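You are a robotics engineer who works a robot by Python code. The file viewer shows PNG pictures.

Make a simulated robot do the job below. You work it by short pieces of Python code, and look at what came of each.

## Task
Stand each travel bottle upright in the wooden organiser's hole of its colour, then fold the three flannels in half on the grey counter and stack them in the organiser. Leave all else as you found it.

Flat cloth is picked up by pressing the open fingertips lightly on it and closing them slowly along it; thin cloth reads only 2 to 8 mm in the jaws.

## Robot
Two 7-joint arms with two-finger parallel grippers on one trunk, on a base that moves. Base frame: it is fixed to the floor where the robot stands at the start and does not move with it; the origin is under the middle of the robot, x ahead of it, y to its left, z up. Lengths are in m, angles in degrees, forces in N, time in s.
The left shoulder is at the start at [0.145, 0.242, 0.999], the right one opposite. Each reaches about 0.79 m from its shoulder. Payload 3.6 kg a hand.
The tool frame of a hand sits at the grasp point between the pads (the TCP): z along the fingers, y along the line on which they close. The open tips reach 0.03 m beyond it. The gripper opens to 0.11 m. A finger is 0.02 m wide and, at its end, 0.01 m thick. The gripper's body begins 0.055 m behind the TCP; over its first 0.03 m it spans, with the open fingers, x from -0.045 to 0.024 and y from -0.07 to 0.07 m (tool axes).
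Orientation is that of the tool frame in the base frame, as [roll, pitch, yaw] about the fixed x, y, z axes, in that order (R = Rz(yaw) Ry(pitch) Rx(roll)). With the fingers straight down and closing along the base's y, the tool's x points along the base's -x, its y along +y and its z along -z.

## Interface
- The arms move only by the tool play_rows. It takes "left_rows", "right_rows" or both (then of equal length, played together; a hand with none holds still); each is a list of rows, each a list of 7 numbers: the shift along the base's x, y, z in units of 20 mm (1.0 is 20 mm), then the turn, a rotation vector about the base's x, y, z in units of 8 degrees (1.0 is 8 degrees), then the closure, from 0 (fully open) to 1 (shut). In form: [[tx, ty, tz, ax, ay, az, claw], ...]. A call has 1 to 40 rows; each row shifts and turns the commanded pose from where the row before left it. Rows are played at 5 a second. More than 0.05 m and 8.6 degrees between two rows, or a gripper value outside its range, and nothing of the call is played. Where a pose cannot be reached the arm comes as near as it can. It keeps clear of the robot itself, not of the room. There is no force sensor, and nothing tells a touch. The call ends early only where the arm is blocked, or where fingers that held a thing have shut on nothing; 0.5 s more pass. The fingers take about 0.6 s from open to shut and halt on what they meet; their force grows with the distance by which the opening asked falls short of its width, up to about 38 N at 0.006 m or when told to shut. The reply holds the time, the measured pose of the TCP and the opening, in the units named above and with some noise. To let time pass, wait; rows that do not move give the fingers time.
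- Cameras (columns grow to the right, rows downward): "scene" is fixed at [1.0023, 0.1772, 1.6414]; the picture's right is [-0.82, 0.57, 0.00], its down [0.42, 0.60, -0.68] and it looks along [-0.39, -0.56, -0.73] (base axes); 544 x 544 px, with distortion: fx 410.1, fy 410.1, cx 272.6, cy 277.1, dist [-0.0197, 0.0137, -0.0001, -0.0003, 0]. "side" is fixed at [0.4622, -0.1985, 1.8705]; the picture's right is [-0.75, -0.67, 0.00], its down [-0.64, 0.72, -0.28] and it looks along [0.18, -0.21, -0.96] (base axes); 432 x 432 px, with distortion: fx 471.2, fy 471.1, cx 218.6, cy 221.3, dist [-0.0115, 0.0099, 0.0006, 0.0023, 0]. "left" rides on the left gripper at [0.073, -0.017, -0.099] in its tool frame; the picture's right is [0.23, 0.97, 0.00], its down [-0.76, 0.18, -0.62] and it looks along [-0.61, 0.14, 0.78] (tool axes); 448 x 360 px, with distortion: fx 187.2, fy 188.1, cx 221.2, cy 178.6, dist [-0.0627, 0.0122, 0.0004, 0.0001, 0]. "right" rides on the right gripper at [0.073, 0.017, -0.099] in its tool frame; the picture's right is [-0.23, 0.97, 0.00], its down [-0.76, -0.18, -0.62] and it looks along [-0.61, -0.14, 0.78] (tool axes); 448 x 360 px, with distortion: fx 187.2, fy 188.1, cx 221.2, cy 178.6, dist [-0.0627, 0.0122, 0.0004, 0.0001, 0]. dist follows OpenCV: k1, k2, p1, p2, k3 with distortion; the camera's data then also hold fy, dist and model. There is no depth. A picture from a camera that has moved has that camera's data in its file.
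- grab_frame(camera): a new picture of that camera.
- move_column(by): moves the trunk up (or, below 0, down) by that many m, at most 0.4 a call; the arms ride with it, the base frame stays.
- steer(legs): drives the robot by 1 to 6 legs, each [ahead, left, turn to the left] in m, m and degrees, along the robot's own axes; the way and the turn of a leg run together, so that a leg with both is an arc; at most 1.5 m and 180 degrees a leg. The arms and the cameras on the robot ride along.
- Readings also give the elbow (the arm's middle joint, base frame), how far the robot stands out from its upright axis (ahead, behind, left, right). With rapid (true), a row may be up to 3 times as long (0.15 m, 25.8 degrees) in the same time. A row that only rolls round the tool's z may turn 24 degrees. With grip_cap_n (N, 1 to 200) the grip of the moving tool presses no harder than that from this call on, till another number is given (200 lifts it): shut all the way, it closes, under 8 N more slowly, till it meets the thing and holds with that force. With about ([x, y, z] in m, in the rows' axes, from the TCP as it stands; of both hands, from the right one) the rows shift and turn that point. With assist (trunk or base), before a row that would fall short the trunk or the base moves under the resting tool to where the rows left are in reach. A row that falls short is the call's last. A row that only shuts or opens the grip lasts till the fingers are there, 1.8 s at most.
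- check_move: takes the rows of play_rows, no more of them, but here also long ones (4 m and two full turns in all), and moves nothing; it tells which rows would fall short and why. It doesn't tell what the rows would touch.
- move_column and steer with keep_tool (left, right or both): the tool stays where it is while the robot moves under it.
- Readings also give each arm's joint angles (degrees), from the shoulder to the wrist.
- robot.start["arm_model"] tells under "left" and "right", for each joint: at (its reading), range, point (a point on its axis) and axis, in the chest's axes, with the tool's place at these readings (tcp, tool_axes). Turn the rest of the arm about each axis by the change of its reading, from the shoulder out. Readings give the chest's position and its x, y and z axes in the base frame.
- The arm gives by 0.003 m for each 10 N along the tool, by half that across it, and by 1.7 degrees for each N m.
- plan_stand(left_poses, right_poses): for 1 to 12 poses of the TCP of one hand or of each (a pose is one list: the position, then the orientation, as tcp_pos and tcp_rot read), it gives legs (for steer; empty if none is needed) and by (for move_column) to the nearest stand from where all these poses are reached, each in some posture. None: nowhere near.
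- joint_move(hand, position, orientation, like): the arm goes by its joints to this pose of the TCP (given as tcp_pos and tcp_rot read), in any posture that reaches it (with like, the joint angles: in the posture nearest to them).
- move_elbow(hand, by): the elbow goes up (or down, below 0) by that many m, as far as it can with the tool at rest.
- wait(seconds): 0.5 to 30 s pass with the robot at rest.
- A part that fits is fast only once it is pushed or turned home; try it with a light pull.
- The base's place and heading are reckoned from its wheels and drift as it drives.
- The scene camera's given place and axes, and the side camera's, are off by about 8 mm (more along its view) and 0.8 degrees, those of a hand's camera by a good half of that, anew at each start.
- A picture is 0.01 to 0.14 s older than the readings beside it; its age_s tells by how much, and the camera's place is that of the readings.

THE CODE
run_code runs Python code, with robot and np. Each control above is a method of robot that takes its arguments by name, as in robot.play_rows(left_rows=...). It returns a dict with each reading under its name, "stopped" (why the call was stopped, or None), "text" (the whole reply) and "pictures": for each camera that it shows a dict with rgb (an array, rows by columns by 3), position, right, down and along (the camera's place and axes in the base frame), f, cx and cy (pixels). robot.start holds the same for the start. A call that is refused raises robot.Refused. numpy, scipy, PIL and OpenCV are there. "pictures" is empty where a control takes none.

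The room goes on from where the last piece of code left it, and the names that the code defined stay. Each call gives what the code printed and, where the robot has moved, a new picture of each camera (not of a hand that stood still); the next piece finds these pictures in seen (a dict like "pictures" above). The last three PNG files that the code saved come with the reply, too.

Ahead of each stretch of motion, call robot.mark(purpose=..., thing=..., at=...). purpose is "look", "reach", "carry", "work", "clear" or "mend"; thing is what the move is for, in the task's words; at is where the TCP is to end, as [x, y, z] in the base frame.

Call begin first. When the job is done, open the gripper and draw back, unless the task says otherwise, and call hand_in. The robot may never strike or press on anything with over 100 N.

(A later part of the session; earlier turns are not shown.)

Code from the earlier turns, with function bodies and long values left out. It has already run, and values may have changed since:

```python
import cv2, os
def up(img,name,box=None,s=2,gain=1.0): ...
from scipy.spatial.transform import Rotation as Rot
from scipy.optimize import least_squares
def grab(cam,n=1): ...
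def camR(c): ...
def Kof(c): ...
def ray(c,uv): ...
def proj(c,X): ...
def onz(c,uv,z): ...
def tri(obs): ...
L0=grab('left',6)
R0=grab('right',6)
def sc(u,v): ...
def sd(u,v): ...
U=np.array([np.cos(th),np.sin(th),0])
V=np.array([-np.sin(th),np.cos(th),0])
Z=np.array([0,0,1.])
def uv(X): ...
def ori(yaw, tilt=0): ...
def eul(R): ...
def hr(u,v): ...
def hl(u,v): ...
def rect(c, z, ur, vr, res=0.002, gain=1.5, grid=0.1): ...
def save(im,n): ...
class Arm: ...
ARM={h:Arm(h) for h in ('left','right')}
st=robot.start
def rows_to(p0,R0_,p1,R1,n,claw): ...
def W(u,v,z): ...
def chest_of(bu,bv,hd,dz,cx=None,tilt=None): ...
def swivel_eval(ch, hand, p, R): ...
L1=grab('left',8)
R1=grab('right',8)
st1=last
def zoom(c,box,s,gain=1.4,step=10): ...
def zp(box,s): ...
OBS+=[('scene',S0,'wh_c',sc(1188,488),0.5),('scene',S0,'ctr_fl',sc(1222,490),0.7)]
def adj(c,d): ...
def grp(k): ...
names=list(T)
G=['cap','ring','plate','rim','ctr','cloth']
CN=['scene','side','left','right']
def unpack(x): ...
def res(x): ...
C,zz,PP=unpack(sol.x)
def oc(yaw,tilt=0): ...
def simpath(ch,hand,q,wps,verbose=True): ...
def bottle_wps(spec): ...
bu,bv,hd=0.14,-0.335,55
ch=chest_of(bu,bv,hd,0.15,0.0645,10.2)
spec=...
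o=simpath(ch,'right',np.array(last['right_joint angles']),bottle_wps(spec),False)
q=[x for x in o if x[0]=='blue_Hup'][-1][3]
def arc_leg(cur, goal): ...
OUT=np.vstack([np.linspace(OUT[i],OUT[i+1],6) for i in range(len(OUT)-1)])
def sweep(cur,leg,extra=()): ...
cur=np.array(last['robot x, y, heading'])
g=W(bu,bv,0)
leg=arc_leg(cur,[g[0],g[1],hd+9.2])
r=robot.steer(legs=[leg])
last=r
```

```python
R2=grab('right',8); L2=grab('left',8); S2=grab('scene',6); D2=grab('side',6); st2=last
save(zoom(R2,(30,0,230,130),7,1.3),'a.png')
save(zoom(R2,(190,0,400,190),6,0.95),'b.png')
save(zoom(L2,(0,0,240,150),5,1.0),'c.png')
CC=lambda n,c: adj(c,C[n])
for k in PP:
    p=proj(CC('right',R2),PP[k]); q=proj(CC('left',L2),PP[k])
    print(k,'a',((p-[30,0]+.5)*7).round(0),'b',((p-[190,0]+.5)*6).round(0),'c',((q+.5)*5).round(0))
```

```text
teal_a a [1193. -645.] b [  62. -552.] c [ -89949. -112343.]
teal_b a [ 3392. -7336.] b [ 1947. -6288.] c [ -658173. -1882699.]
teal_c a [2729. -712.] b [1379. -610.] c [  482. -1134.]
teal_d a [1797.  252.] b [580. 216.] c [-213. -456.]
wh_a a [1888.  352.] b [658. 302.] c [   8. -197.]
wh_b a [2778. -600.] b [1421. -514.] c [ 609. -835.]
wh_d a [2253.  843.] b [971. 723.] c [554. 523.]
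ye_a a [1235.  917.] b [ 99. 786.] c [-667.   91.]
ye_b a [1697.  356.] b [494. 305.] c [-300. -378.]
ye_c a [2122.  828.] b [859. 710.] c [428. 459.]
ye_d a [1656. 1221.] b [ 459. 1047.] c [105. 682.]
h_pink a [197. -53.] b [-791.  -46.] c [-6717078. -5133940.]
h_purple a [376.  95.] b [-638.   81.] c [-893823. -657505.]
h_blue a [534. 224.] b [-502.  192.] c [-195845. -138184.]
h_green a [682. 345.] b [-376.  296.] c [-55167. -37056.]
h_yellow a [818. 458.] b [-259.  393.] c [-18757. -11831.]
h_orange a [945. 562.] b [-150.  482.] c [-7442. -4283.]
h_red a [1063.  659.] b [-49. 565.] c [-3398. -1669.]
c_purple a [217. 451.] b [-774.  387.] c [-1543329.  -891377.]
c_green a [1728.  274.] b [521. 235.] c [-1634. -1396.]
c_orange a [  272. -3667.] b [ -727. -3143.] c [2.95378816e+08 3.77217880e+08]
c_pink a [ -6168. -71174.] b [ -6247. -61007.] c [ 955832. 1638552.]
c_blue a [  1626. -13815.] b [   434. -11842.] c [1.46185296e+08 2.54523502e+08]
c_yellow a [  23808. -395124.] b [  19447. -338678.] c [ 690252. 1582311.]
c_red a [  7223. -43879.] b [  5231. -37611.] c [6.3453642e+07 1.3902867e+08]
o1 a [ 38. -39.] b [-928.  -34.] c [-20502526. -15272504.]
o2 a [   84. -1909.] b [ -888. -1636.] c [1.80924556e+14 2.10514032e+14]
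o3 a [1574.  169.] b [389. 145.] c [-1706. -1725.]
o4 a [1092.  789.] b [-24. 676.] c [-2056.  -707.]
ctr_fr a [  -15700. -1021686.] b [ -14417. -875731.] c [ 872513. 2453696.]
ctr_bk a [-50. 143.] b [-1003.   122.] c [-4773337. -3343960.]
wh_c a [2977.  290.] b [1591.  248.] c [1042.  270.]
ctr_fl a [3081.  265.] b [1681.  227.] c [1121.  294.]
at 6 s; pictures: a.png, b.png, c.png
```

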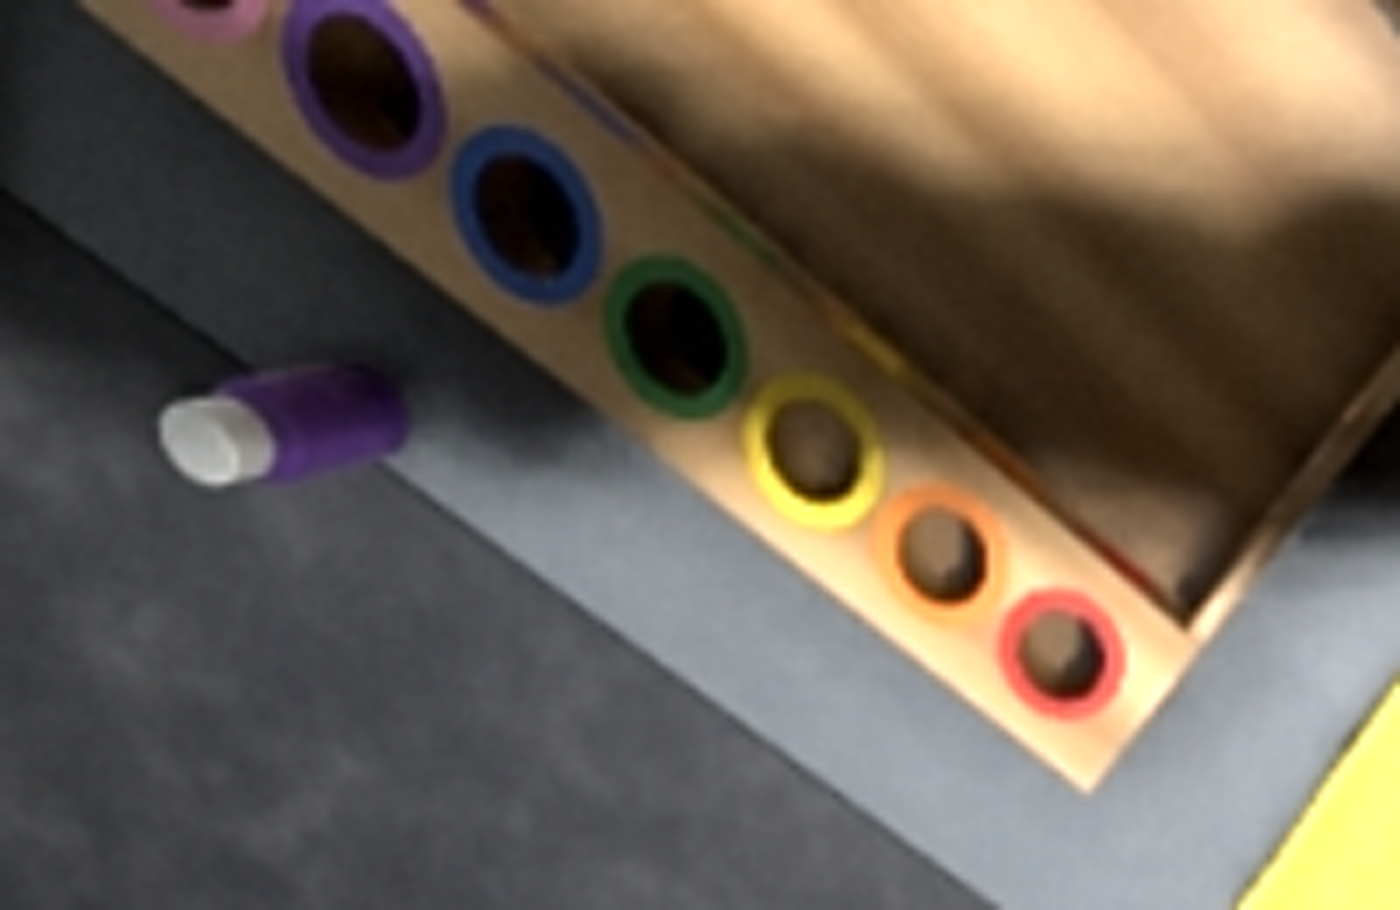

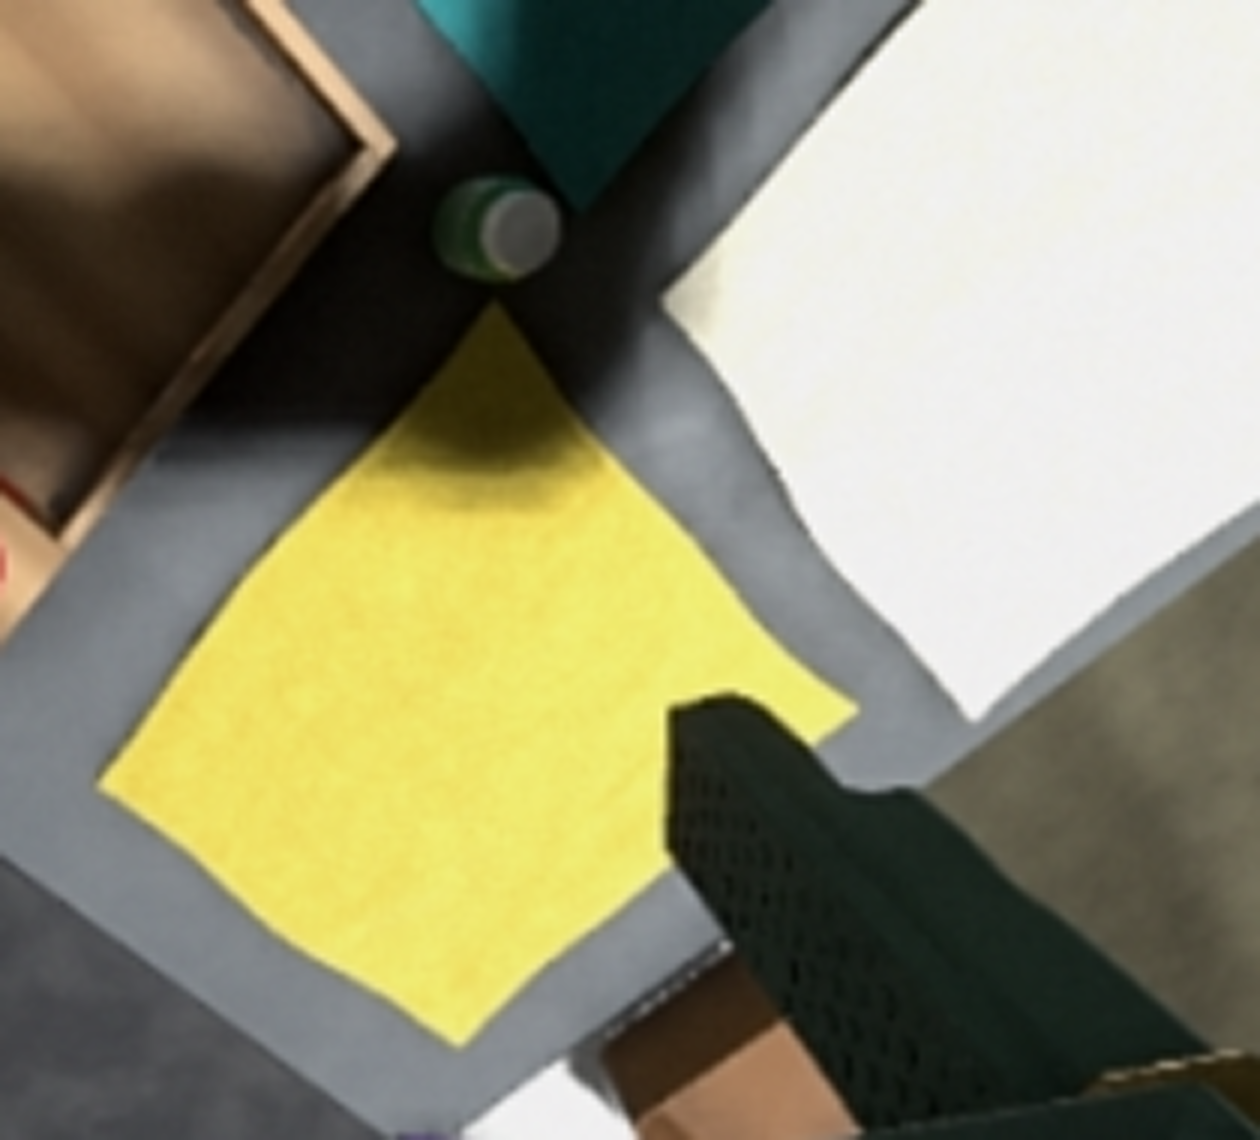

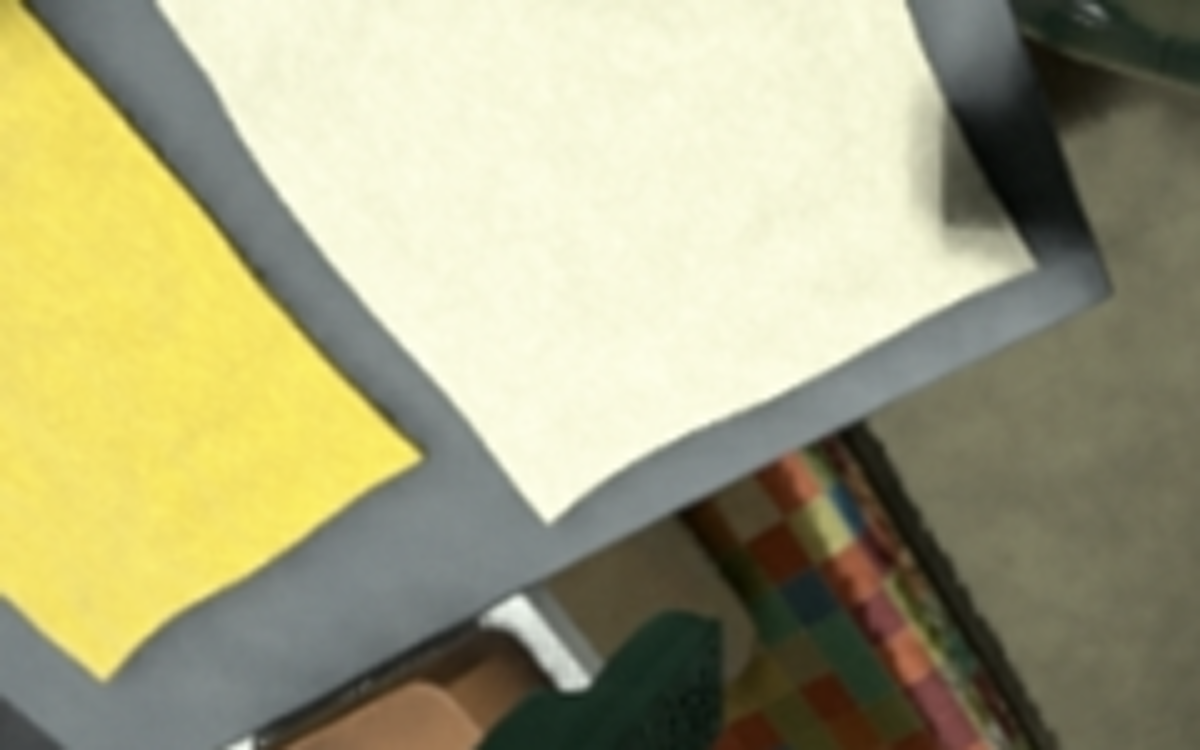

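```python
def toolcam(hand):
    s=1 if hand=='right' else -1
    pics=[(R0,st),(R1,st1),(R2,st2)] if hand=='right' else [(L0,st),(L1,st1),(L2,st2)]
    ps=[];Rs=[]
    for c,r in pics:
        Rt=Rot.from_euler('xyz',r[hand+'_tcp_rot'],degrees=True).as_matrix(); ps.append(Rt.T@(c['position']-r[hand+'_tcp_pos'])); Rs.append(camR(c)@Rt)
    print(hand,np.round(ps,4),np.round(Rs,3)[:,2])
    c=dict(pics[0][0]); c['position']=np.mean(ps,0); c['right'],c['down'],c['along']=np.mean(Rs,0); return c
TC={h:toolcam(h) for h in ('right','left')}
ims=[]
for h,c,boxes in (('right',R2,[(120,135,180,205),(290,105,350,175)]),('left',L2,[(100,110,160,180),(265,140,325,210)])):
    row=[]
    for b,sy in zip(boxes,(-1,1)):
        im=zoom(c,b,10,2.2).copy()
        for cc,col in ((TC[h],(255,0,0)),(adj(TC[h],C[h]),(0,255,255))):
            for X in ([0.01,sy*0.055,0.03],[-0.01,sy*0.055,0.03],[0.01,sy*0.055,0],[-0.01,sy*0.055,0],[0.01,sy*0.065,0.03]):
                p=(proj(cc,X)-b[:2]+.5)*10; cv2.circle(im,tuple(int(a) for a in p),3,col,-1)
        row.append(im)
    ims.append(np.hstack(row))
save(np.vstack(ims),'a.png')
```

```text
right [[ 0.074   0.0169 -0.0978]
 [ 0.0739  0.0173 -0.0978]
 [ 0.0736  0.0178 -0.0978]] [[-0.607 -0.143  0.782]
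 [-0.607 -0.143  0.782]
 [-0.606 -0.142  0.783]]
left [[ 0.0723 -0.0167 -0.0987]
 [ 0.0721 -0.0164 -0.0986]
 [ 0.0723 -0.0174 -0.0987]] [[-0.607  0.141  0.782]
 [-0.607  0.141  0.783]
 [-0.606  0.141  0.783]]
at 6 s; pictures: a.png
```

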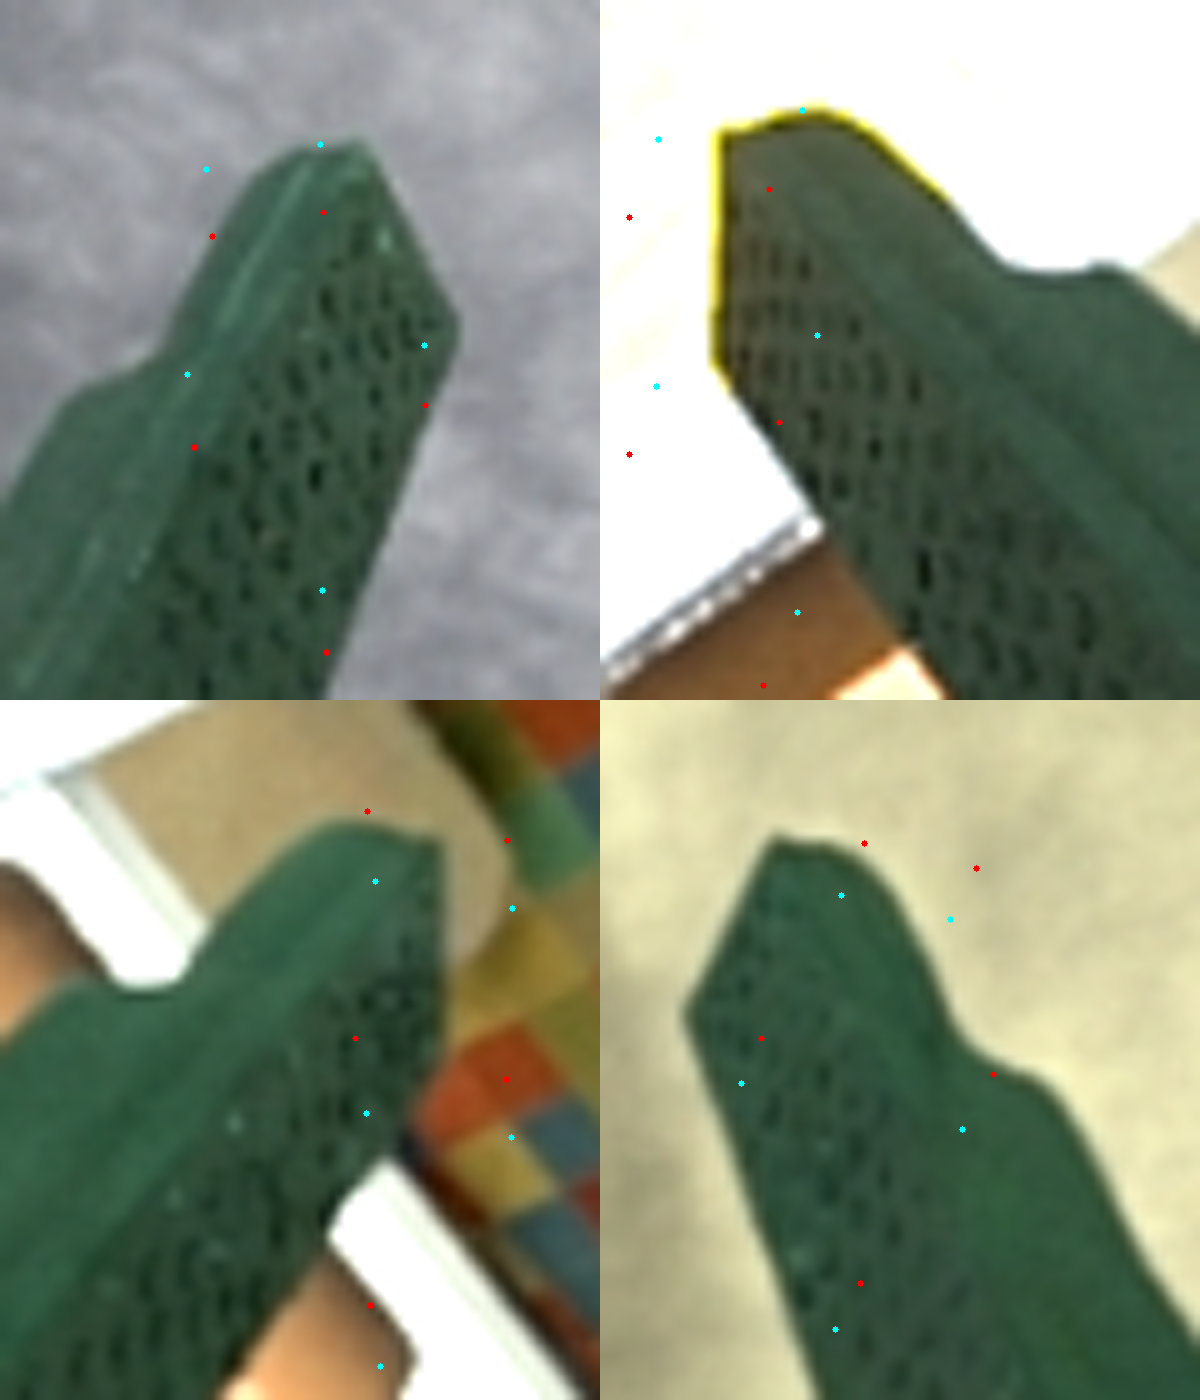

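```python
za=zp((30,0),7); zb=zp((190,0),6); zc=zp((0,0),5)
for k,p in dict(h_purple=(363,82),h_blue=(527,215),h_green=(676,338),h_yellow=(814,454),h_orange=(941,556),h_red=(1062,656),c_purple=(200,443),o4=(1087,795)).items(): OBS.append(('right',R2,k,za(*p),0.4))
for k,p in dict(teal_d=(582,212),wh_a=(659,298),wh_d=(975,724),ye_a=(94,786),ye_b=(497,296),ye_c=(860,710),ye_d=(459,1050),c_green=(524,229),o3=(398,146)).items(): OBS.append(('right',R2,k,zb(*p),0.5))
for k,p in dict(wh_d=(549,525),ye_c=(427,457),ye_d=(104,684),wh_c=(1037,266),ctr_fl=(1113,292)).items(): OBS.append(('left',L2,k,zc(*p),0.5))
for c in (R0,R1,L0,L1): c['stand']=0
for c in (R2,L2): c['stand']=1
TIP={'right':[((1,-1),zp((120,135),10)(365,140)),((-1,-1),zp((120,135),10)(461,325)),((1,1),zp((290,105),10)(120,130)),((-1,1),zp((290,105),10)(112,360))],
     'left':[((1,-1),zp((100,110),10)(440,142)),((-1,-1),zp((100,110),10)(443,370)),((1,1),zp((265,140),10)(173,135)),((-1,1),zp((265,140),10)(83,315))]}
TC['right']['position']=np.array([0.073,0.017,-0.099]);TC['left']['position']=np.array([0.073,-0.017,-0.099])
def toolpose(h,c):
    Rt=camR(c).T@camR(TC[h]); return c['position']-Rt@TC[h]['position'],Rt
def shift(c,t,w,about):
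    c=dict(c);Rw=cv2.Rodrigues(np.array(w,float))[0]; c['position']=about+Rw@(c['position']-about)+t; c['right'],c['down'],c['along']=camR(c)@Rw.T; return c
def BA():
    global C,zz,PP,ERR,DR,TG
    pics=[];
    for n,c,k,p,s in OBS:
        if n in('left','right') and not any(c is q for _,q in pics): pics.append((n,c))
    ns=max(c['stand'] for _,c in pics); i0=30+2*len(names)
    groups={}
    for n,c,k,p,s in OBS: groups.setdefault(id(c),(n,c,[]))[2].append((k,p,s))
    def full(x):
        C,zz,PP=unpack(x); E={id(c):x[i0+6*i:i0+6*i+6] for i,(n,c) in enumerate(pics)}; j=i0+6*len(pics)
        Dr=np.vstack([np.zeros(3),x[j:j+3*ns].reshape(-1,3)]); return C,zz,PP,E,Dr,x[j+3*ns:]
    def f(x):
        C,zz,PP,E,Dr,tg=full(x);o=[]
        for n,c,ob in groups.values():
            cc=adj(c,C[n])
            if id(c) in E:
                cc=shift(cc,E[id(c)][:3],E[id(c)][3:],c['position']); d=Dr[c['stand']]; cc=shift(cc,np.r_[d[:2],0],[0,0,d[2]],np.array([0.19,-0.31,0]))
            q=np.atleast_2d(proj(cc,[PP[k] for k,_,_ in ob])); o.append(((q-[p for _,p,_ in ob])/np.array([s for _,_,s in ob])[:,None]).ravel())
        for h in TIP:
            q=proj(adj(TC[h],C[h]),[[a*(0.01+tg[0]),b*(0.055+tg[1]),0.03+tg[2]] for (a,b),_ in TIP[h]]); o.append(((q-[p for _,p in TIP[h]])/0.7).ravel())
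        for n in CN:
            g=1 if n in('scene','side') else 0.6
            o+=[C[n][:3]/(g*np.array([.005,.005,.008])),C[n][3:]/np.radians(0.5*g)]
        for e in E.values(): o+=[e[:3]/0.002,e[3:]/np.radians(0.25)]
        o+=[(Dr/[0.004,0.004,0.006]).ravel(),tg/[0.001,0.0007,0.001],[(zz['cloth']-zz['ctr']-0.002)/0.001]]
        return np.concatenate(o)
    x0=np.r_[np.concatenate([C[n] for n in CN]),[zz[g] for g in G],np.array([PP[k][:2] for k in names]).ravel(),np.zeros(6*len(pics)+3*ns+3)]
    s=least_squares(f,x0,x_scale=0.01,method='lm'); C,zz,PP,ERR,DR,TG=full(s.x)
    print('rms',np.sqrt(np.mean(s.fun**2)).round(2),{k:round(float(v),4) for k,v in zz.items()},'drift',(DR*1000).round(1).tolist(),'tip',(TG*1000).round(1))
    for n in CN: print(n,(C[n][:3]*1000).round(1),np.degrees(C[n][3:]).round(2))
    for n,c in pics: print(n,(ERR[id(c)][:3]*1000).round(1),np.degrees(ERR[id(c)][3:]).round(2))
BA()
for k in names:
    if k[:2] in('c_','h_'): print(k,uv(PP[k]).round(4))

# ---- path helper: state = [u,v,z of the point Q, yaw, tilt, claw], Q is qz beyond the TCP along the fingers
CMD={}
def pose_of(s,qz): 
    R=oc(s[3],s[4]); return W(*s[:3])-qz*R.as_matrix()[:,2],R
def state_from(h,r,qz,claw,yaw_near=180):
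    R=Rot.from_euler('xyz',r[h+'_tcp_rot'],degrees=True).as_matrix(); Q=np.array(r[h+'_tcp_pos'])+qz*R[:,2]
    xd=np.cross(R[:,1],[0,0,-1.]); yaw=np.degrees(np.arctan2(xd[1],xd[0]))-9.2; yaw=(yaw-yaw_near+180)%360-180+yaw_near
    return np.r_[uv(Q),yaw,np.degrees(np.arctan2(-R[:,2]@xd,-R[2,2])),claw]
def blend(S,rad):
    S=[np.array(s,float) for s in S]; out=[S[0]]
    for i in range(1,len(S)-1):
        def ln(a,b): 
            d=(a-b).reshape(-1,6); return max(np.linalg.norm(d[:,:3],axis=1).max(),1e-6)
        r=rad[i-1] if hasattr(rad,'__len__') else rad
        f0=min(r/ln(S[i],S[i-1]),0.5); f1=min(r/ln(S[i],S[i+1]),0.5)
        a=S[i]+(S[i-1]-S[i])*f0; b=S[i]+(S[i+1]-S[i])*f1
        for t in np.linspace(0,1,12): out.append((1-t)**2*a+2*t*(1-t)*S[i]+t*t*b)
    out.append(S[-1]); return np.array(out)
def timed(S,v,w,ease=True,nmin=1):
    d=np.diff(S,axis=0).reshape(len(S)-1,-1,6)
    c=np.maximum(np.linalg.norm(d[:,:,:3],axis=2)/v,np.hypot(d[:,:,3],d[:,:,4])/w).max(1); c=np.maximum(c,np.abs(d[:,:,5]).max(1)/0.35)+1e-9
    s=np.r_[0,np.cumsum(c)]; L=s[-1]
    if ease and L>2:
        n=int(np.ceil(L+1.6)); sp=np.ones(n); sp[0]=0.45;sp[-1]=0.3;sp[-2]=min(sp[-2],0.7)
    else: n=max(nmin,int(np.ceil(L-1e-6))); sp=np.ones(n)
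    t=np.cumsum(sp)/sp.sum()*L
    return np.array([np.interp(t,s,S[:,j]) for j in range(S.shape[1])]).T
def mkrows(h,states,qz):
    p,R=CMD[h]['p'],CMD[h]['R']; rows=[]
    for s in states:
        p1,R1=pose_of(s,qz); rows.append([float(a) for a in np.r_[(p1-p)/0.02,(R1*R.inv()).as_rotvec(degrees=True)/8,np.clip(s[5],0,1)]]); p,R=p1,R1
    return rows,p,R
def sync(h,r,claw,qz,yaw_near=180):
    CMD[h]=dict(p=np.array(r[h+'_tcp_pos']),R=Rot.from_euler('xyz',r[h+'_tcp_rot'],degrees=True),s=state_from(h,r,qz,claw,yaw_near))
QZ=0.018
def report(r,hs):
    for h in hs:
        dp=np.array(r[h+'_tcp_pos'])-CMD[h]['p']; dr=(Rot.from_euler('xyz',r[h+'_tcp_rot'],degrees=True)*CMD[h]['R'].inv()).as_rotvec(degrees=True)
        print(h,'state',CMD[h]['s'].round(4),'err mm',(uv(dp)*1000).round(1),'deg',dr.round(1),'open',r[h+'_opening'],'elbow',uv(np.array(r[h+'_elbow'])).round(2),'q',np.round(r[h+'_joint angles']))
    print('t',r['time_s'],'stopped',r['stopped'],'chest z',r['chest position'][2])
def go(h,wps,v=0.04,w=7.5,rad=0.04,check=False,ease=True,nmin=1,**kw):
    global last
    S=timed(blend([CMD[h]['s']]+list(wps),rad),v,w,ease,nmin); rows,p,R=mkrows(h,S,QZ)
    ck=robot.check_move(**{h+'_rows':rows})
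    if check or 'fall short' in ck['text']:
        print('CHECK',len(rows),ck['text']); return None
    r=robot.play_rows(**{h+'_rows':rows},**kw); last=r; CMD[h]=dict(p=p,R=R,s=S[-1]); report(r,[h])
    if r['stopped']: print(r['text'])
    return r
sync('right',last,0,QZ); print(CMD['right']['s'])
B={k[2:]:uv(PP[k]) for k in PP if k.startswith('c_')}; H={k[2:]:uv(PP[k]) for k in PP if k.startswith('h_')}
b=B['pink']
go('right',[[0.56,-0.72,1.06,120,22,0.45],[b[0],b[1],0.935,100,25,0.45]],check=True)
```

```text
rms 0.54 {'cap': 0.8962, 'ring': 0.8528, 'plate': 0.8508, 'rim': 0.8489, 'ctr': 0.8138, 'cloth': 0.8174} drift [[0.0, 0.0, 0.0], [3.2, 1.4, -0.0]] tip [-0.6  0.1  0.4]
scene [-4.9  4.2 -9.9] [-0.21  0.17 -0.04]
side [ 0.2  4.1 -9.8] [-0.39 -0.31  0.51]
left [ 6.4  2.5 -1.9] [ 0.41 -0.15  0.24]
right [-4.9  3.3  4.7] [-0.36  0.12 -0.06]
right [0.7 1.1 0.3] [ 0.06 -0.12  0.04]
left [-0.2 -1.4 -1. ] [-0.15  0.16  0.  ]
left [-1.8 -1.  -0.5] [-0.1   0.15 -0.15]
right [-0.1  0.1  1.8] [-0.03 -0.12  0.12]
right [ 0.3  1.1 -0.6] [0.06 0.04 0.06]
left [ 0.5 -0.8 -0.5] [-0.13 -0.01 -0.18]
h_pink [ 0.8611 -0.7894  0.8528]
h_purple [ 0.8612 -0.7418  0.8528]
h_blue [ 0.861  -0.6941  0.8528]
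h_green [ 0.8613 -0.6464  0.8528]
h_yellow [ 0.8618 -0.5985  0.8528]
h_orange [ 0.8616 -0.5515  0.8528]
h_red [ 0.8616 -0.5038  0.8528]
c_purple [ 0.9613 -0.7313  0.8962]
c_green [ 0.6462 -0.4272  0.8962]
c_orange [ 0.5776 -0.7651  0.8962]
c_pink [ 0.4672 -0.8006  0.8962]
c_blue [ 0.4588 -0.717   0.8962]
c_yellow [ 0.3757 -0.7581  0.8962]
c_red [ 0.3915 -0.6934  0.8962]
[  0.75848222  -0.46082165   1.20840071 234.39912735  -0.50000076
   0.        ]
CHECK 22 every row is in reach
at 6 s; pictures: scene, side
```

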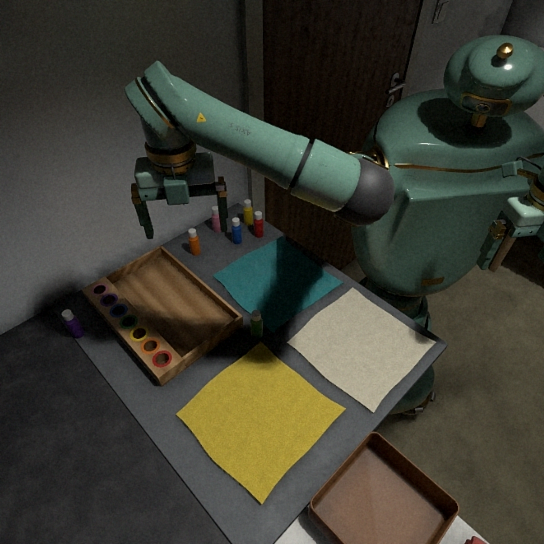

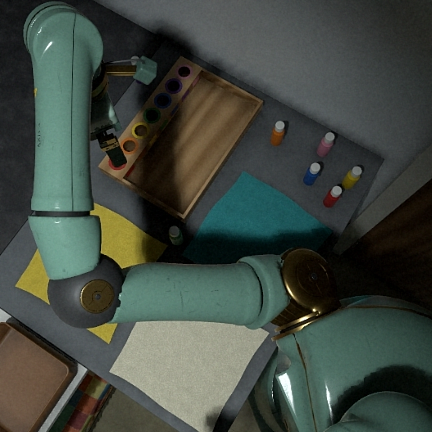

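```python
OFF=-uv(np.r_[DR[1][:2],0]); print(OFF)
b=B['pink']+OFF
robot.mark(purpose='reach',thing='pink travel bottle',at=[float(a) for a in pose_of([b[0],b[1],0.867,100,25,0],QZ)[0]])
r=go('right',[[0.56,-0.72,1.06,120,22,0.45],[b[0],b[1],0.93,100,25,0.45]],rad=0.1,grip_cap_n=12)
def hcam(h,n=5):
    c=grab(h,n); c['stand']=STAND; return c
STAND=1
def corr(h,c):  # hand picture with calibrated camera, in told (odometry) frame
    return adj(c,C[h])
def circ(X,r,n=40): 
    t=np.linspace(0,2*np.pi,n); return np.array(X)+r*np.c_[np.cos(t),np.sin(t),0*t]
def draw(im,c,P3,box,s,col=(0,255,0)):
    q=(np.atleast_2d(proj(c,P3))-box[:2]+.5)*s-.5
    cv2.polylines(im,[np.round(q*16).astype(np.int32)],False,col,1,cv2.LINE_AA,4)
R3=hcam('right'); c=corr('right',R3); box=(130,20,330,220); im=zoom(c,box,6,1.1).copy()
draw(im,c,circ(W(b[0],b[1],zz['cap']),0.0105),box,6); draw(im,c,circ(W(b[0],b[1],zz['ctr']),0.014),box,6)
save(im,'a.png')
```

```text
[-0.00335081 -0.00084243 -0.        ]
right state [  0.4638  -0.8015   0.93   100.      25.       0.45  ] err mm [-0.  -0.5 -0.3] deg [-0.2 -0.2 -0.2] open 0.062 elbow [ 0.67 -0.53  1.1 ] q [ 71.  70. 119. 128.  90. 101.  83.]
t 10.5 stopped None chest z 1.1558
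at 10 s; pictures: scene, right, side, a.png
```

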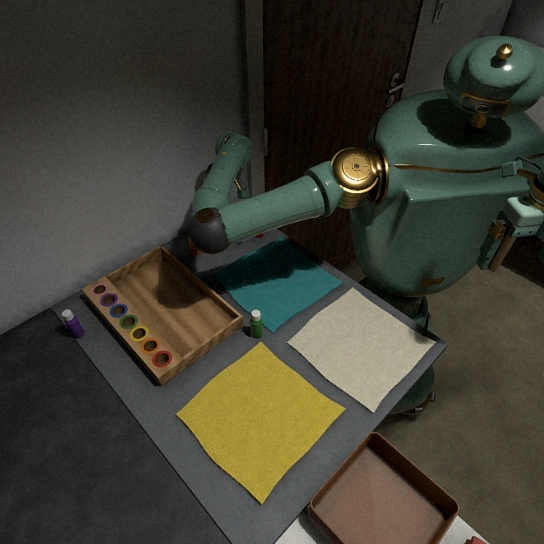

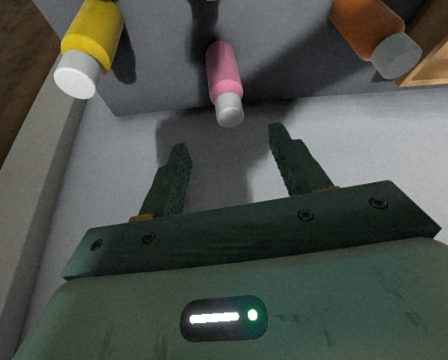

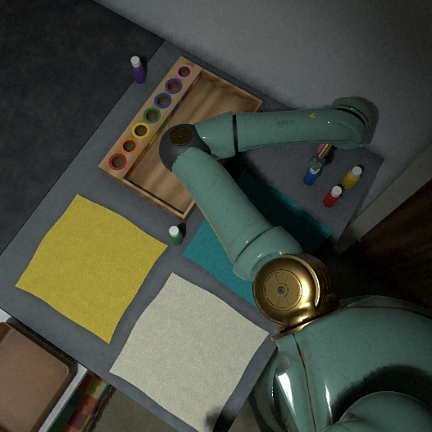

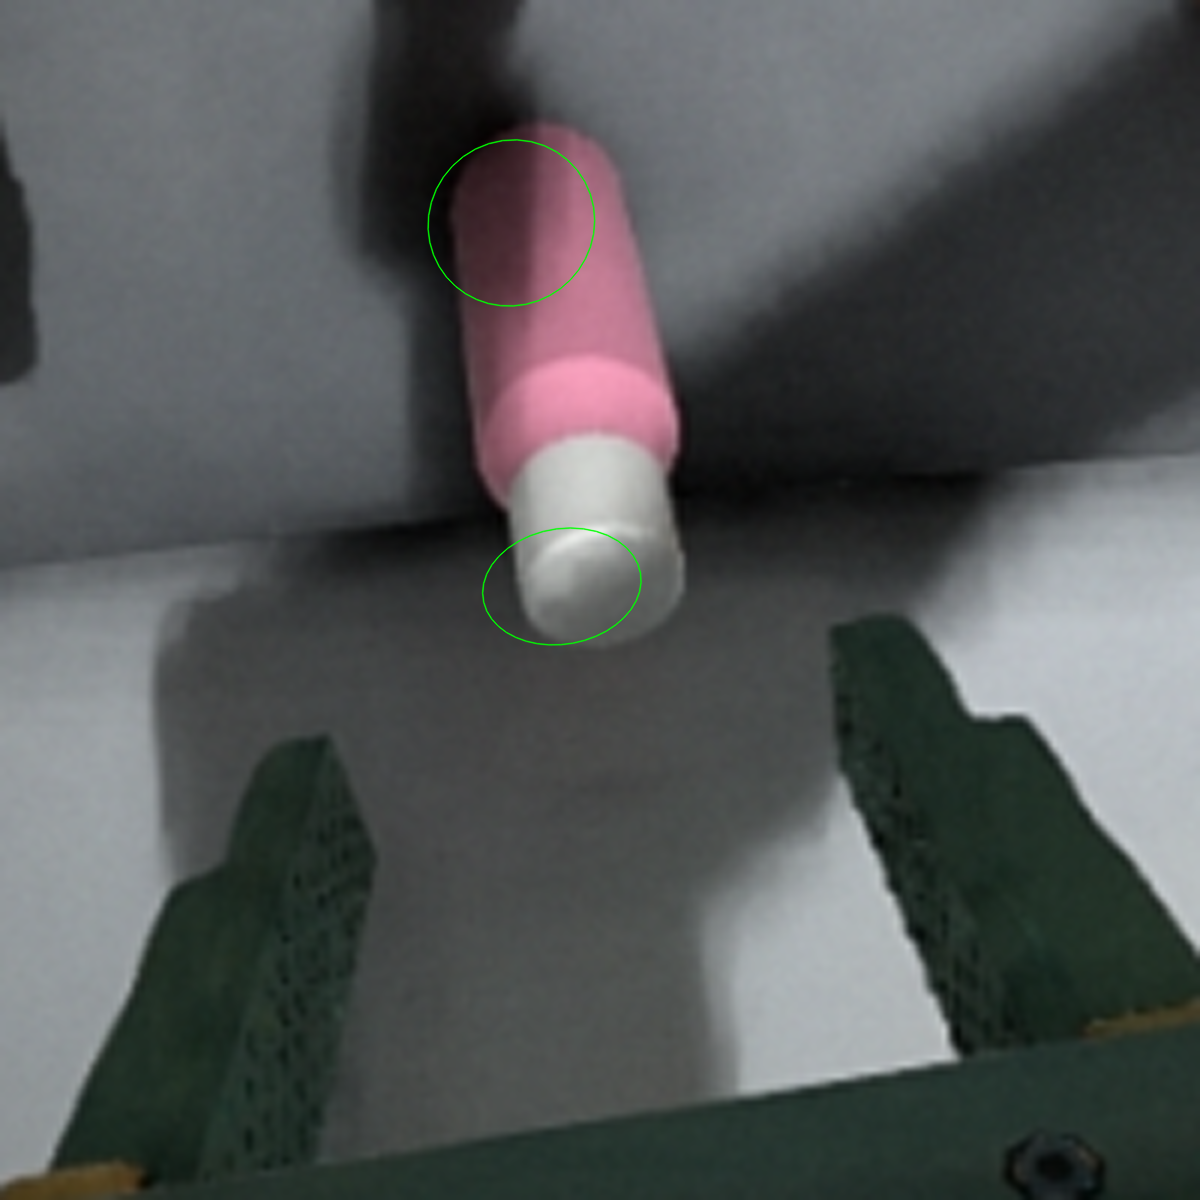

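```python
from scipy.ndimage import map_coordinates, gaussian_filter
SH=dict(Rb=0.014,h1=0.058,Rc=0.0107,h2=0.066,h3=0.082)
def bottle_pts(c,X,sh,ax=Z,parts=('side','bot','capside','capbot','captop'),zr=(0.004,0.054)):
    ax=ax/np.linalg.norm(ax); d=c['position']-X; dh=d-ax*(d@ax); D=np.linalg.norm(dh); e1=dh/D; e2=np.cross(ax,e1); P=[];Tn=[]
    def pt(r,a,z): return X+r*(np.cos(a)*e1+np.sin(a)*e2)+z*ax
    def tg(a): return -np.sin(a)*e1+np.cos(a)*e2
    a=np.arccos(sh['Rb']/D); b=np.arccos(sh['Rc']/D)
    if 'side' in parts:
        for z in np.linspace(*zr,10):
            for s in(-1,1): P.append(pt(sh['Rb'],s*a,z));Tn.append(ax)
    if 'bot' in parts:
        for t in np.linspace(-1.0,1.0,9): P.append(pt(sh['Rb']-0.0005,t,0.0005));Tn.append(tg(t))
    if 'shoulder' in parts:
        for t in np.linspace(-1.0,1.0,9): P.append(pt(sh['Rb'],t,sh['h1']));Tn.append(tg(t))
    if 'capside' in parts:
        for z in np.linspace(sh['h3']-0.008,sh['h3']-0.002,3):
            for s in(-1,1): P.append(pt(sh['Rc'],s*b,z));Tn.append(ax)
    if 'capbot' in parts:
        for t in np.linspace(-1.1,1.1,9): P.append(pt(sh['Rc'],t,sh['h2']));Tn.append(tg(t))
    if 'captop' in parts:
        for t in np.pi+np.linspace(-1.3,1.3,11): P.append(pt(sh['Rc']-0.0003,t,sh['h3']-0.0003));Tn.append(tg(t))
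    return np.array(P),np.array(Tn)
def find_edges(c,P,Tn,rng):
    if 'sm' not in c: c['sm']=gaussian_filter(np.sqrt(np.clip(c['rgb'],0,None)),(0.5,0.5,0))
    q=proj(c,P); t=proj(c,P+1e-3*Tn)-q; t/=np.linalg.norm(t,axis=1)[:,None]; n=np.c_[-t[:,1],t[:,0]]
    s=np.arange(-rng,rng+.01,0.1); xy=q[:,None]+s[None,:,None]*n[:,None]
    def samp(xy): return np.stack([map_coordinates(c['sm'][...,k],[xy[...,1],xy[...,0]],order=1,mode='nearest') for k in range(3)],-1)
    g=0
    for o in(-0.7,0,0.7): g=g+samp(xy+0.6*n[:,None]+o*t[:,None])-samp(xy-0.6*n[:,None]+o*t[:,None])
    m=g.mean(-1,keepdims=True); g=np.linalg.norm((g-m)*2+m*0.7,axis=-1)
    g=g*np.exp(-0.5*(s/(1.2*rng))**2); i=g.argmax(1); Hh,Ww=c['rgb'].shape[:2]
    ok=(i>0)&(i<len(s)-1)&(q[:,0]>2)&(q[:,0]<Ww-3)&(q[:,1]>2)&(q[:,1]<Hh-3)&(g.max(1)>0.7)
    return q+s[i][:,None]*n,n,ok*1.0
def fit(model,x0,prior=None,rngs=(6,4,2.5,1.5,1.5)):
    x=np.array(x0,float)
    for rg in rngs:
        E=[find_edges(c,P,Tn,rg) for c,P,Tn in model(x)]
        def f(x):
            o=[((proj(c,P)-e)*n).sum(1)*w for (c,P,Tn),(e,n,w) in zip(model(x),E)]
            if prior is not None: o.append(0.4*(x-x0)/prior)
            return np.concatenate(o)
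        s=least_squares(f,x,x_scale=0.001,loss='soft_l1',f_scale=0.4); x=s.x
    return x,np.sqrt(np.mean(s.fun**2)),E
def showfit(model,x,E,name,s=6,gain=1.1,box=None):
    M=model(x); ims=[]; done=[]
    for c,_,_ in M:
        if any(c is d for d in done): continue
        done.append(c); allq=np.vstack([proj(c,P) for cc,P,_ in M if cc is c]); Hh,Ww=c['rgb'].shape[:2]
        bx=box or (int(max(0,allq[:,0].min()-15)),int(max(0,allq[:,1].min()-15)),int(min(Ww,allq[:,0].max()+15)),int(min(Hh,allq[:,1].max()+15)))
        im=zoom(c,bx,s,gain).copy()
        for (cc,P,_),(e,n,w) in zip(M,E):
            if cc is c:
                for q in proj(c,P): cv2.circle(im,tuple(int(round(a)) for a in (q-bx[:2]+.5)*s-.5),2,(0,255,0),-1)
        ims.append(im)
    hh=max(i.shape[0] for i in ims); save(np.hstack([np.pad(i,((0,hh-i.shape[0]),(0,4),(0,0))) for i in ims]),name)
c3=corr('right',R3); ks=['pink','yellow','orange']; SK=list(SH)
def model(x):
    sh=dict(zip(SK,x[3:8])); return [(c3,*bottle_pts(c3,W(B[k][0]+x[0]+x[8+2*i],B[k][1]+x[1]+x[9+2*i],x[2]),sh,parts=('side','bot','capside','capbot','captop','shoulder'))) for i,k in enumerate(ks)]
x0=np.r_[0.0015,0,0.814,list(SH.values()),np.zeros(6)]
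x,e,E=fit(model,x0,np.r_[0.01,0.01,0.01,[0.005]*5,[0.0007]*6]); print(x.round(4),e); showfit(model,x,E,'a.png',4)
```

```text
[ 1.400e-03  2.200e-03  8.155e-01  1.430e-02  5.800e-02  1.050e-02
  6.780e-02  8.520e-02 -1.000e-04  3.000e-04  0.000e+00 -9.000e-04
  1.000e-04  3.000e-04] 0.2803703274634474
at 10 s; pictures: a.png
```

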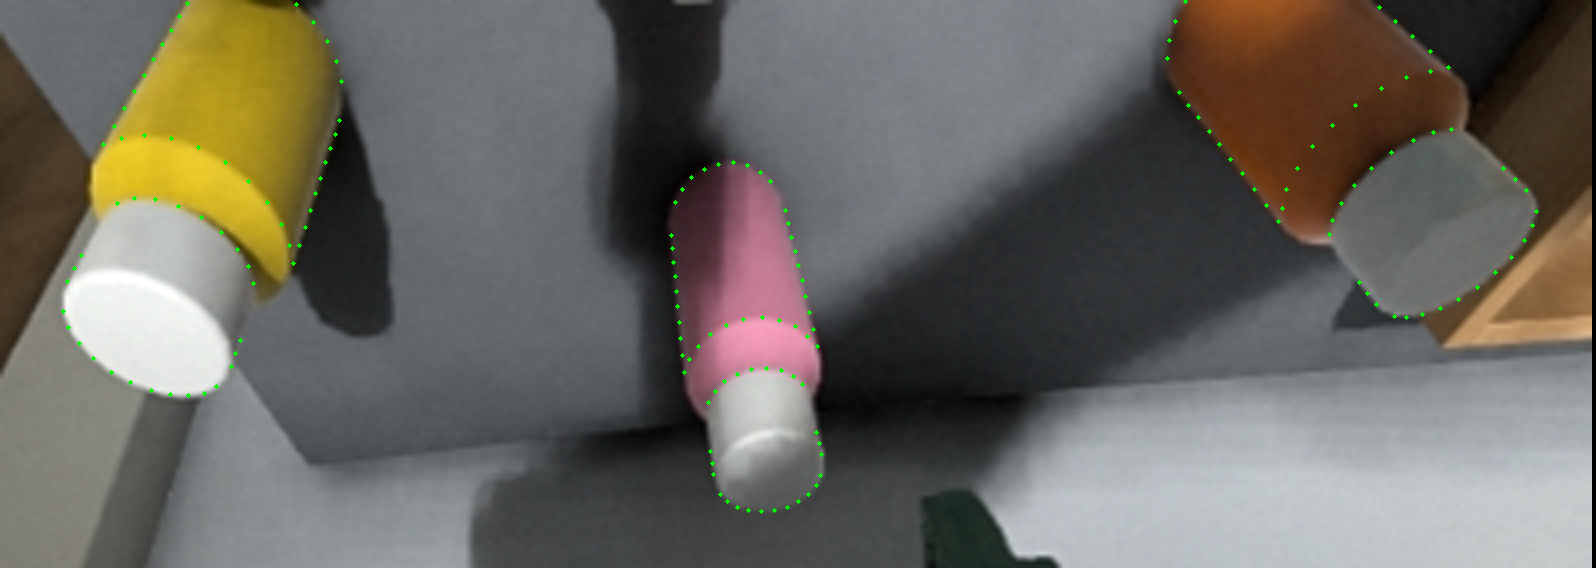

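```python
SH=dict(zip(SK,x[3:8])); ZC=0.8155
BT={k:np.r_[B[k][0]+x[0]+x[8+2*i],B[k][1]+x[1]+x[9+2*i],x[2]] for i,k in enumerate(ks)}
def descend_grip(h,wps,v=0.025,claw=1.0,**kw):
    global last
    S=timed(blend([CMD[h]['s']]+list(wps),0.01),v,7.5); g=S[-1].copy(); g[5]=claw; S=np.vstack([S,S[-1],g]); rows,p,R=mkrows(h,S,QZ)
    ck=robot.check_move(**{h+'_rows':rows})
    if 'fall short' in ck['text']: print(ck['text']); return
    r=robot.play_rows(**{h+'_rows':rows},**kw); last=r; CMD[h]=dict(p=p,R=R,s=S[-1]); report(r,[h]); return r
b=BT['pink']
r=descend_grip('right',[[b[0],b[1],0.91,100,25,0.5],[b[0],b[1],0.868,100,25,0.58]],grip_cap_n=12)
R4=hcam('right'); c4=corr('right',R4)
def model(x): return [(c4,*bottle_pts(c4,W(*x[:3]),SH,parts=('side','bot'),zr=(0.004,0.03)))]
x,e,E=fit(model,b,np.array([0.005,0.005,0.003]),rngs=(4,2.5,1.5,1.5)); print(x.round(4),(x-b).round(4),e); showfit(model,x,E,'a.png',6,box=(150,70,310,230))
```

```text
right state [  0.4685  -0.7982   0.868  100.      25.       1.    ] err mm [-0.3 -0.2 -0.4] deg [-0.2  0.1 -0.1] open 0.0269 elbow [ 0.67 -0.52  1.1 ] q [ 76.  70. 129. 125. 104.  86.  85.]
t 13.8 stopped None chest z 1.157
[ 0.4674 -0.7972  0.8155] [-0.0011  0.001  -0.    ] 0.23143744658052617
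at 14 s; pictures: scene, right, side, a.png
```

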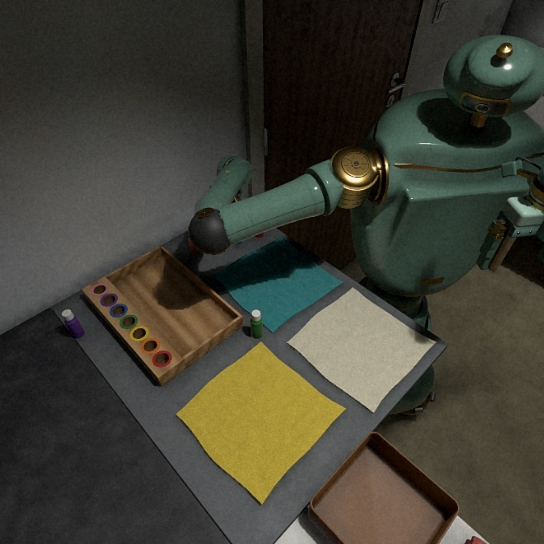

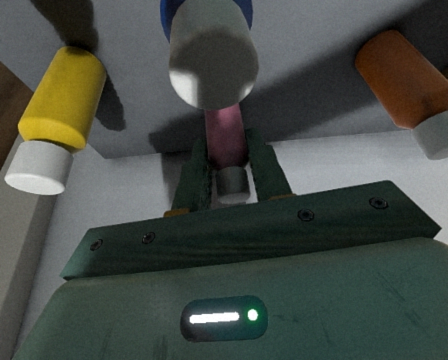

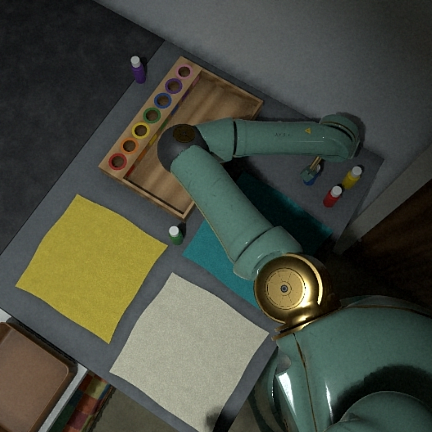

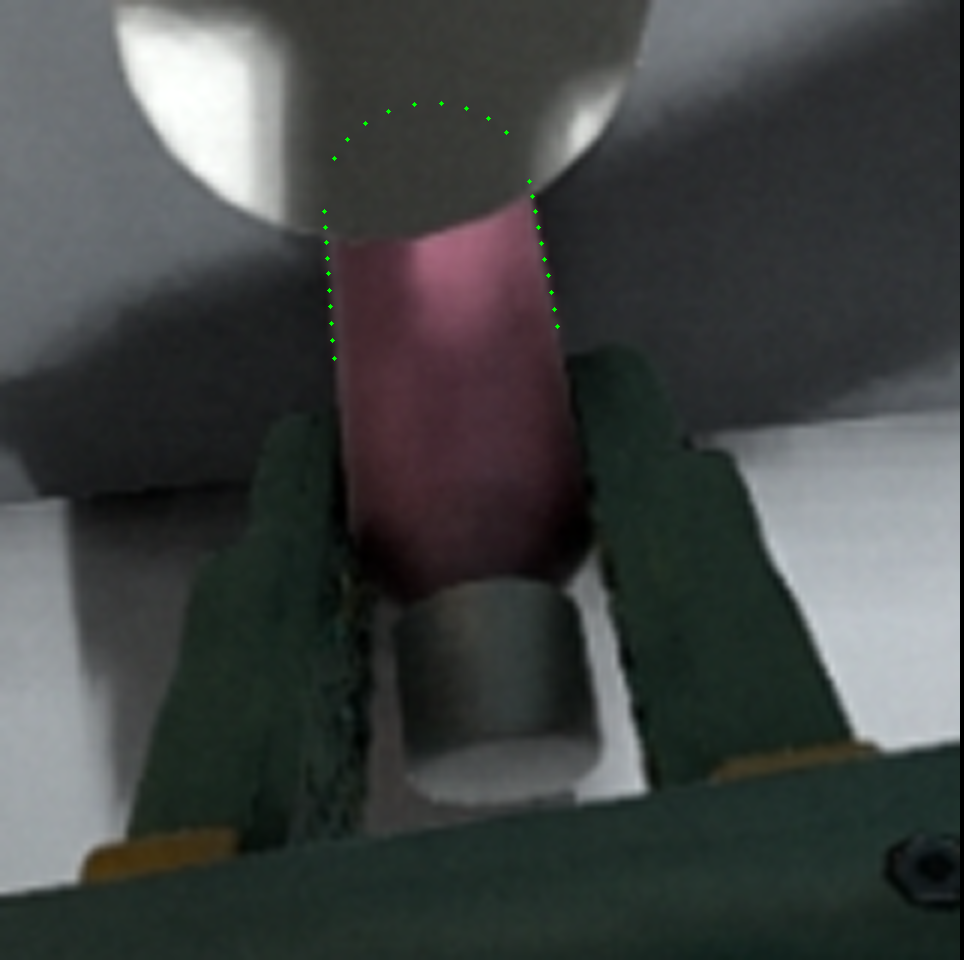

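```python
hh=H['pink']+[-0.002,0.001,0]
robot.mark(purpose='carry',thing='pink travel bottle',at=[float(a) for a in pose_of([hh[0],hh[1],0.875,115,25,0],QZ)[0]])
r=go('right',[[b[0],b[1],0.995,100,25,1],[hh[0]-0.05,hh[1]+0.005,0.98,113,25,1],[hh[0],hh[1],0.935,115,25,1]],rad=[0.035,0.06])
R5=hcam('right'); c5=corr('right',R5); S5=grab('scene',5); D5=grab('side',5)
box=(130,0,330,220); im=zoom(c5,box,5,1.1).copy()
for k in('pink','purple'):
    X=W(*(H[k]+[-0.002,0.001,0])); draw(im,c5,circ(X,0.0155),box,5); draw(im,c5,circ(X,0.022),box,5)
save(im,'a.png')
save(np.hstack([zoom(S5,(60,220,170,330),6,1.8),zoom(D5,(130,10,240,120),6,1.8)]),'b.png')
```

```text
right state [  0.8591  -0.7884   0.935  115.      25.       1.    ] err mm [-0.3 -0.  -0.8] deg [-0.   0.  -0.1] open 0.0269 elbow [ 0.67 -0.47  1.05] q [ 58.  56.  94.  67.  93. 100. 152.]
t 17.3 stopped None chest z 1.1572
at 17 s; pictures: scene, right, side, a.png, b.png
```

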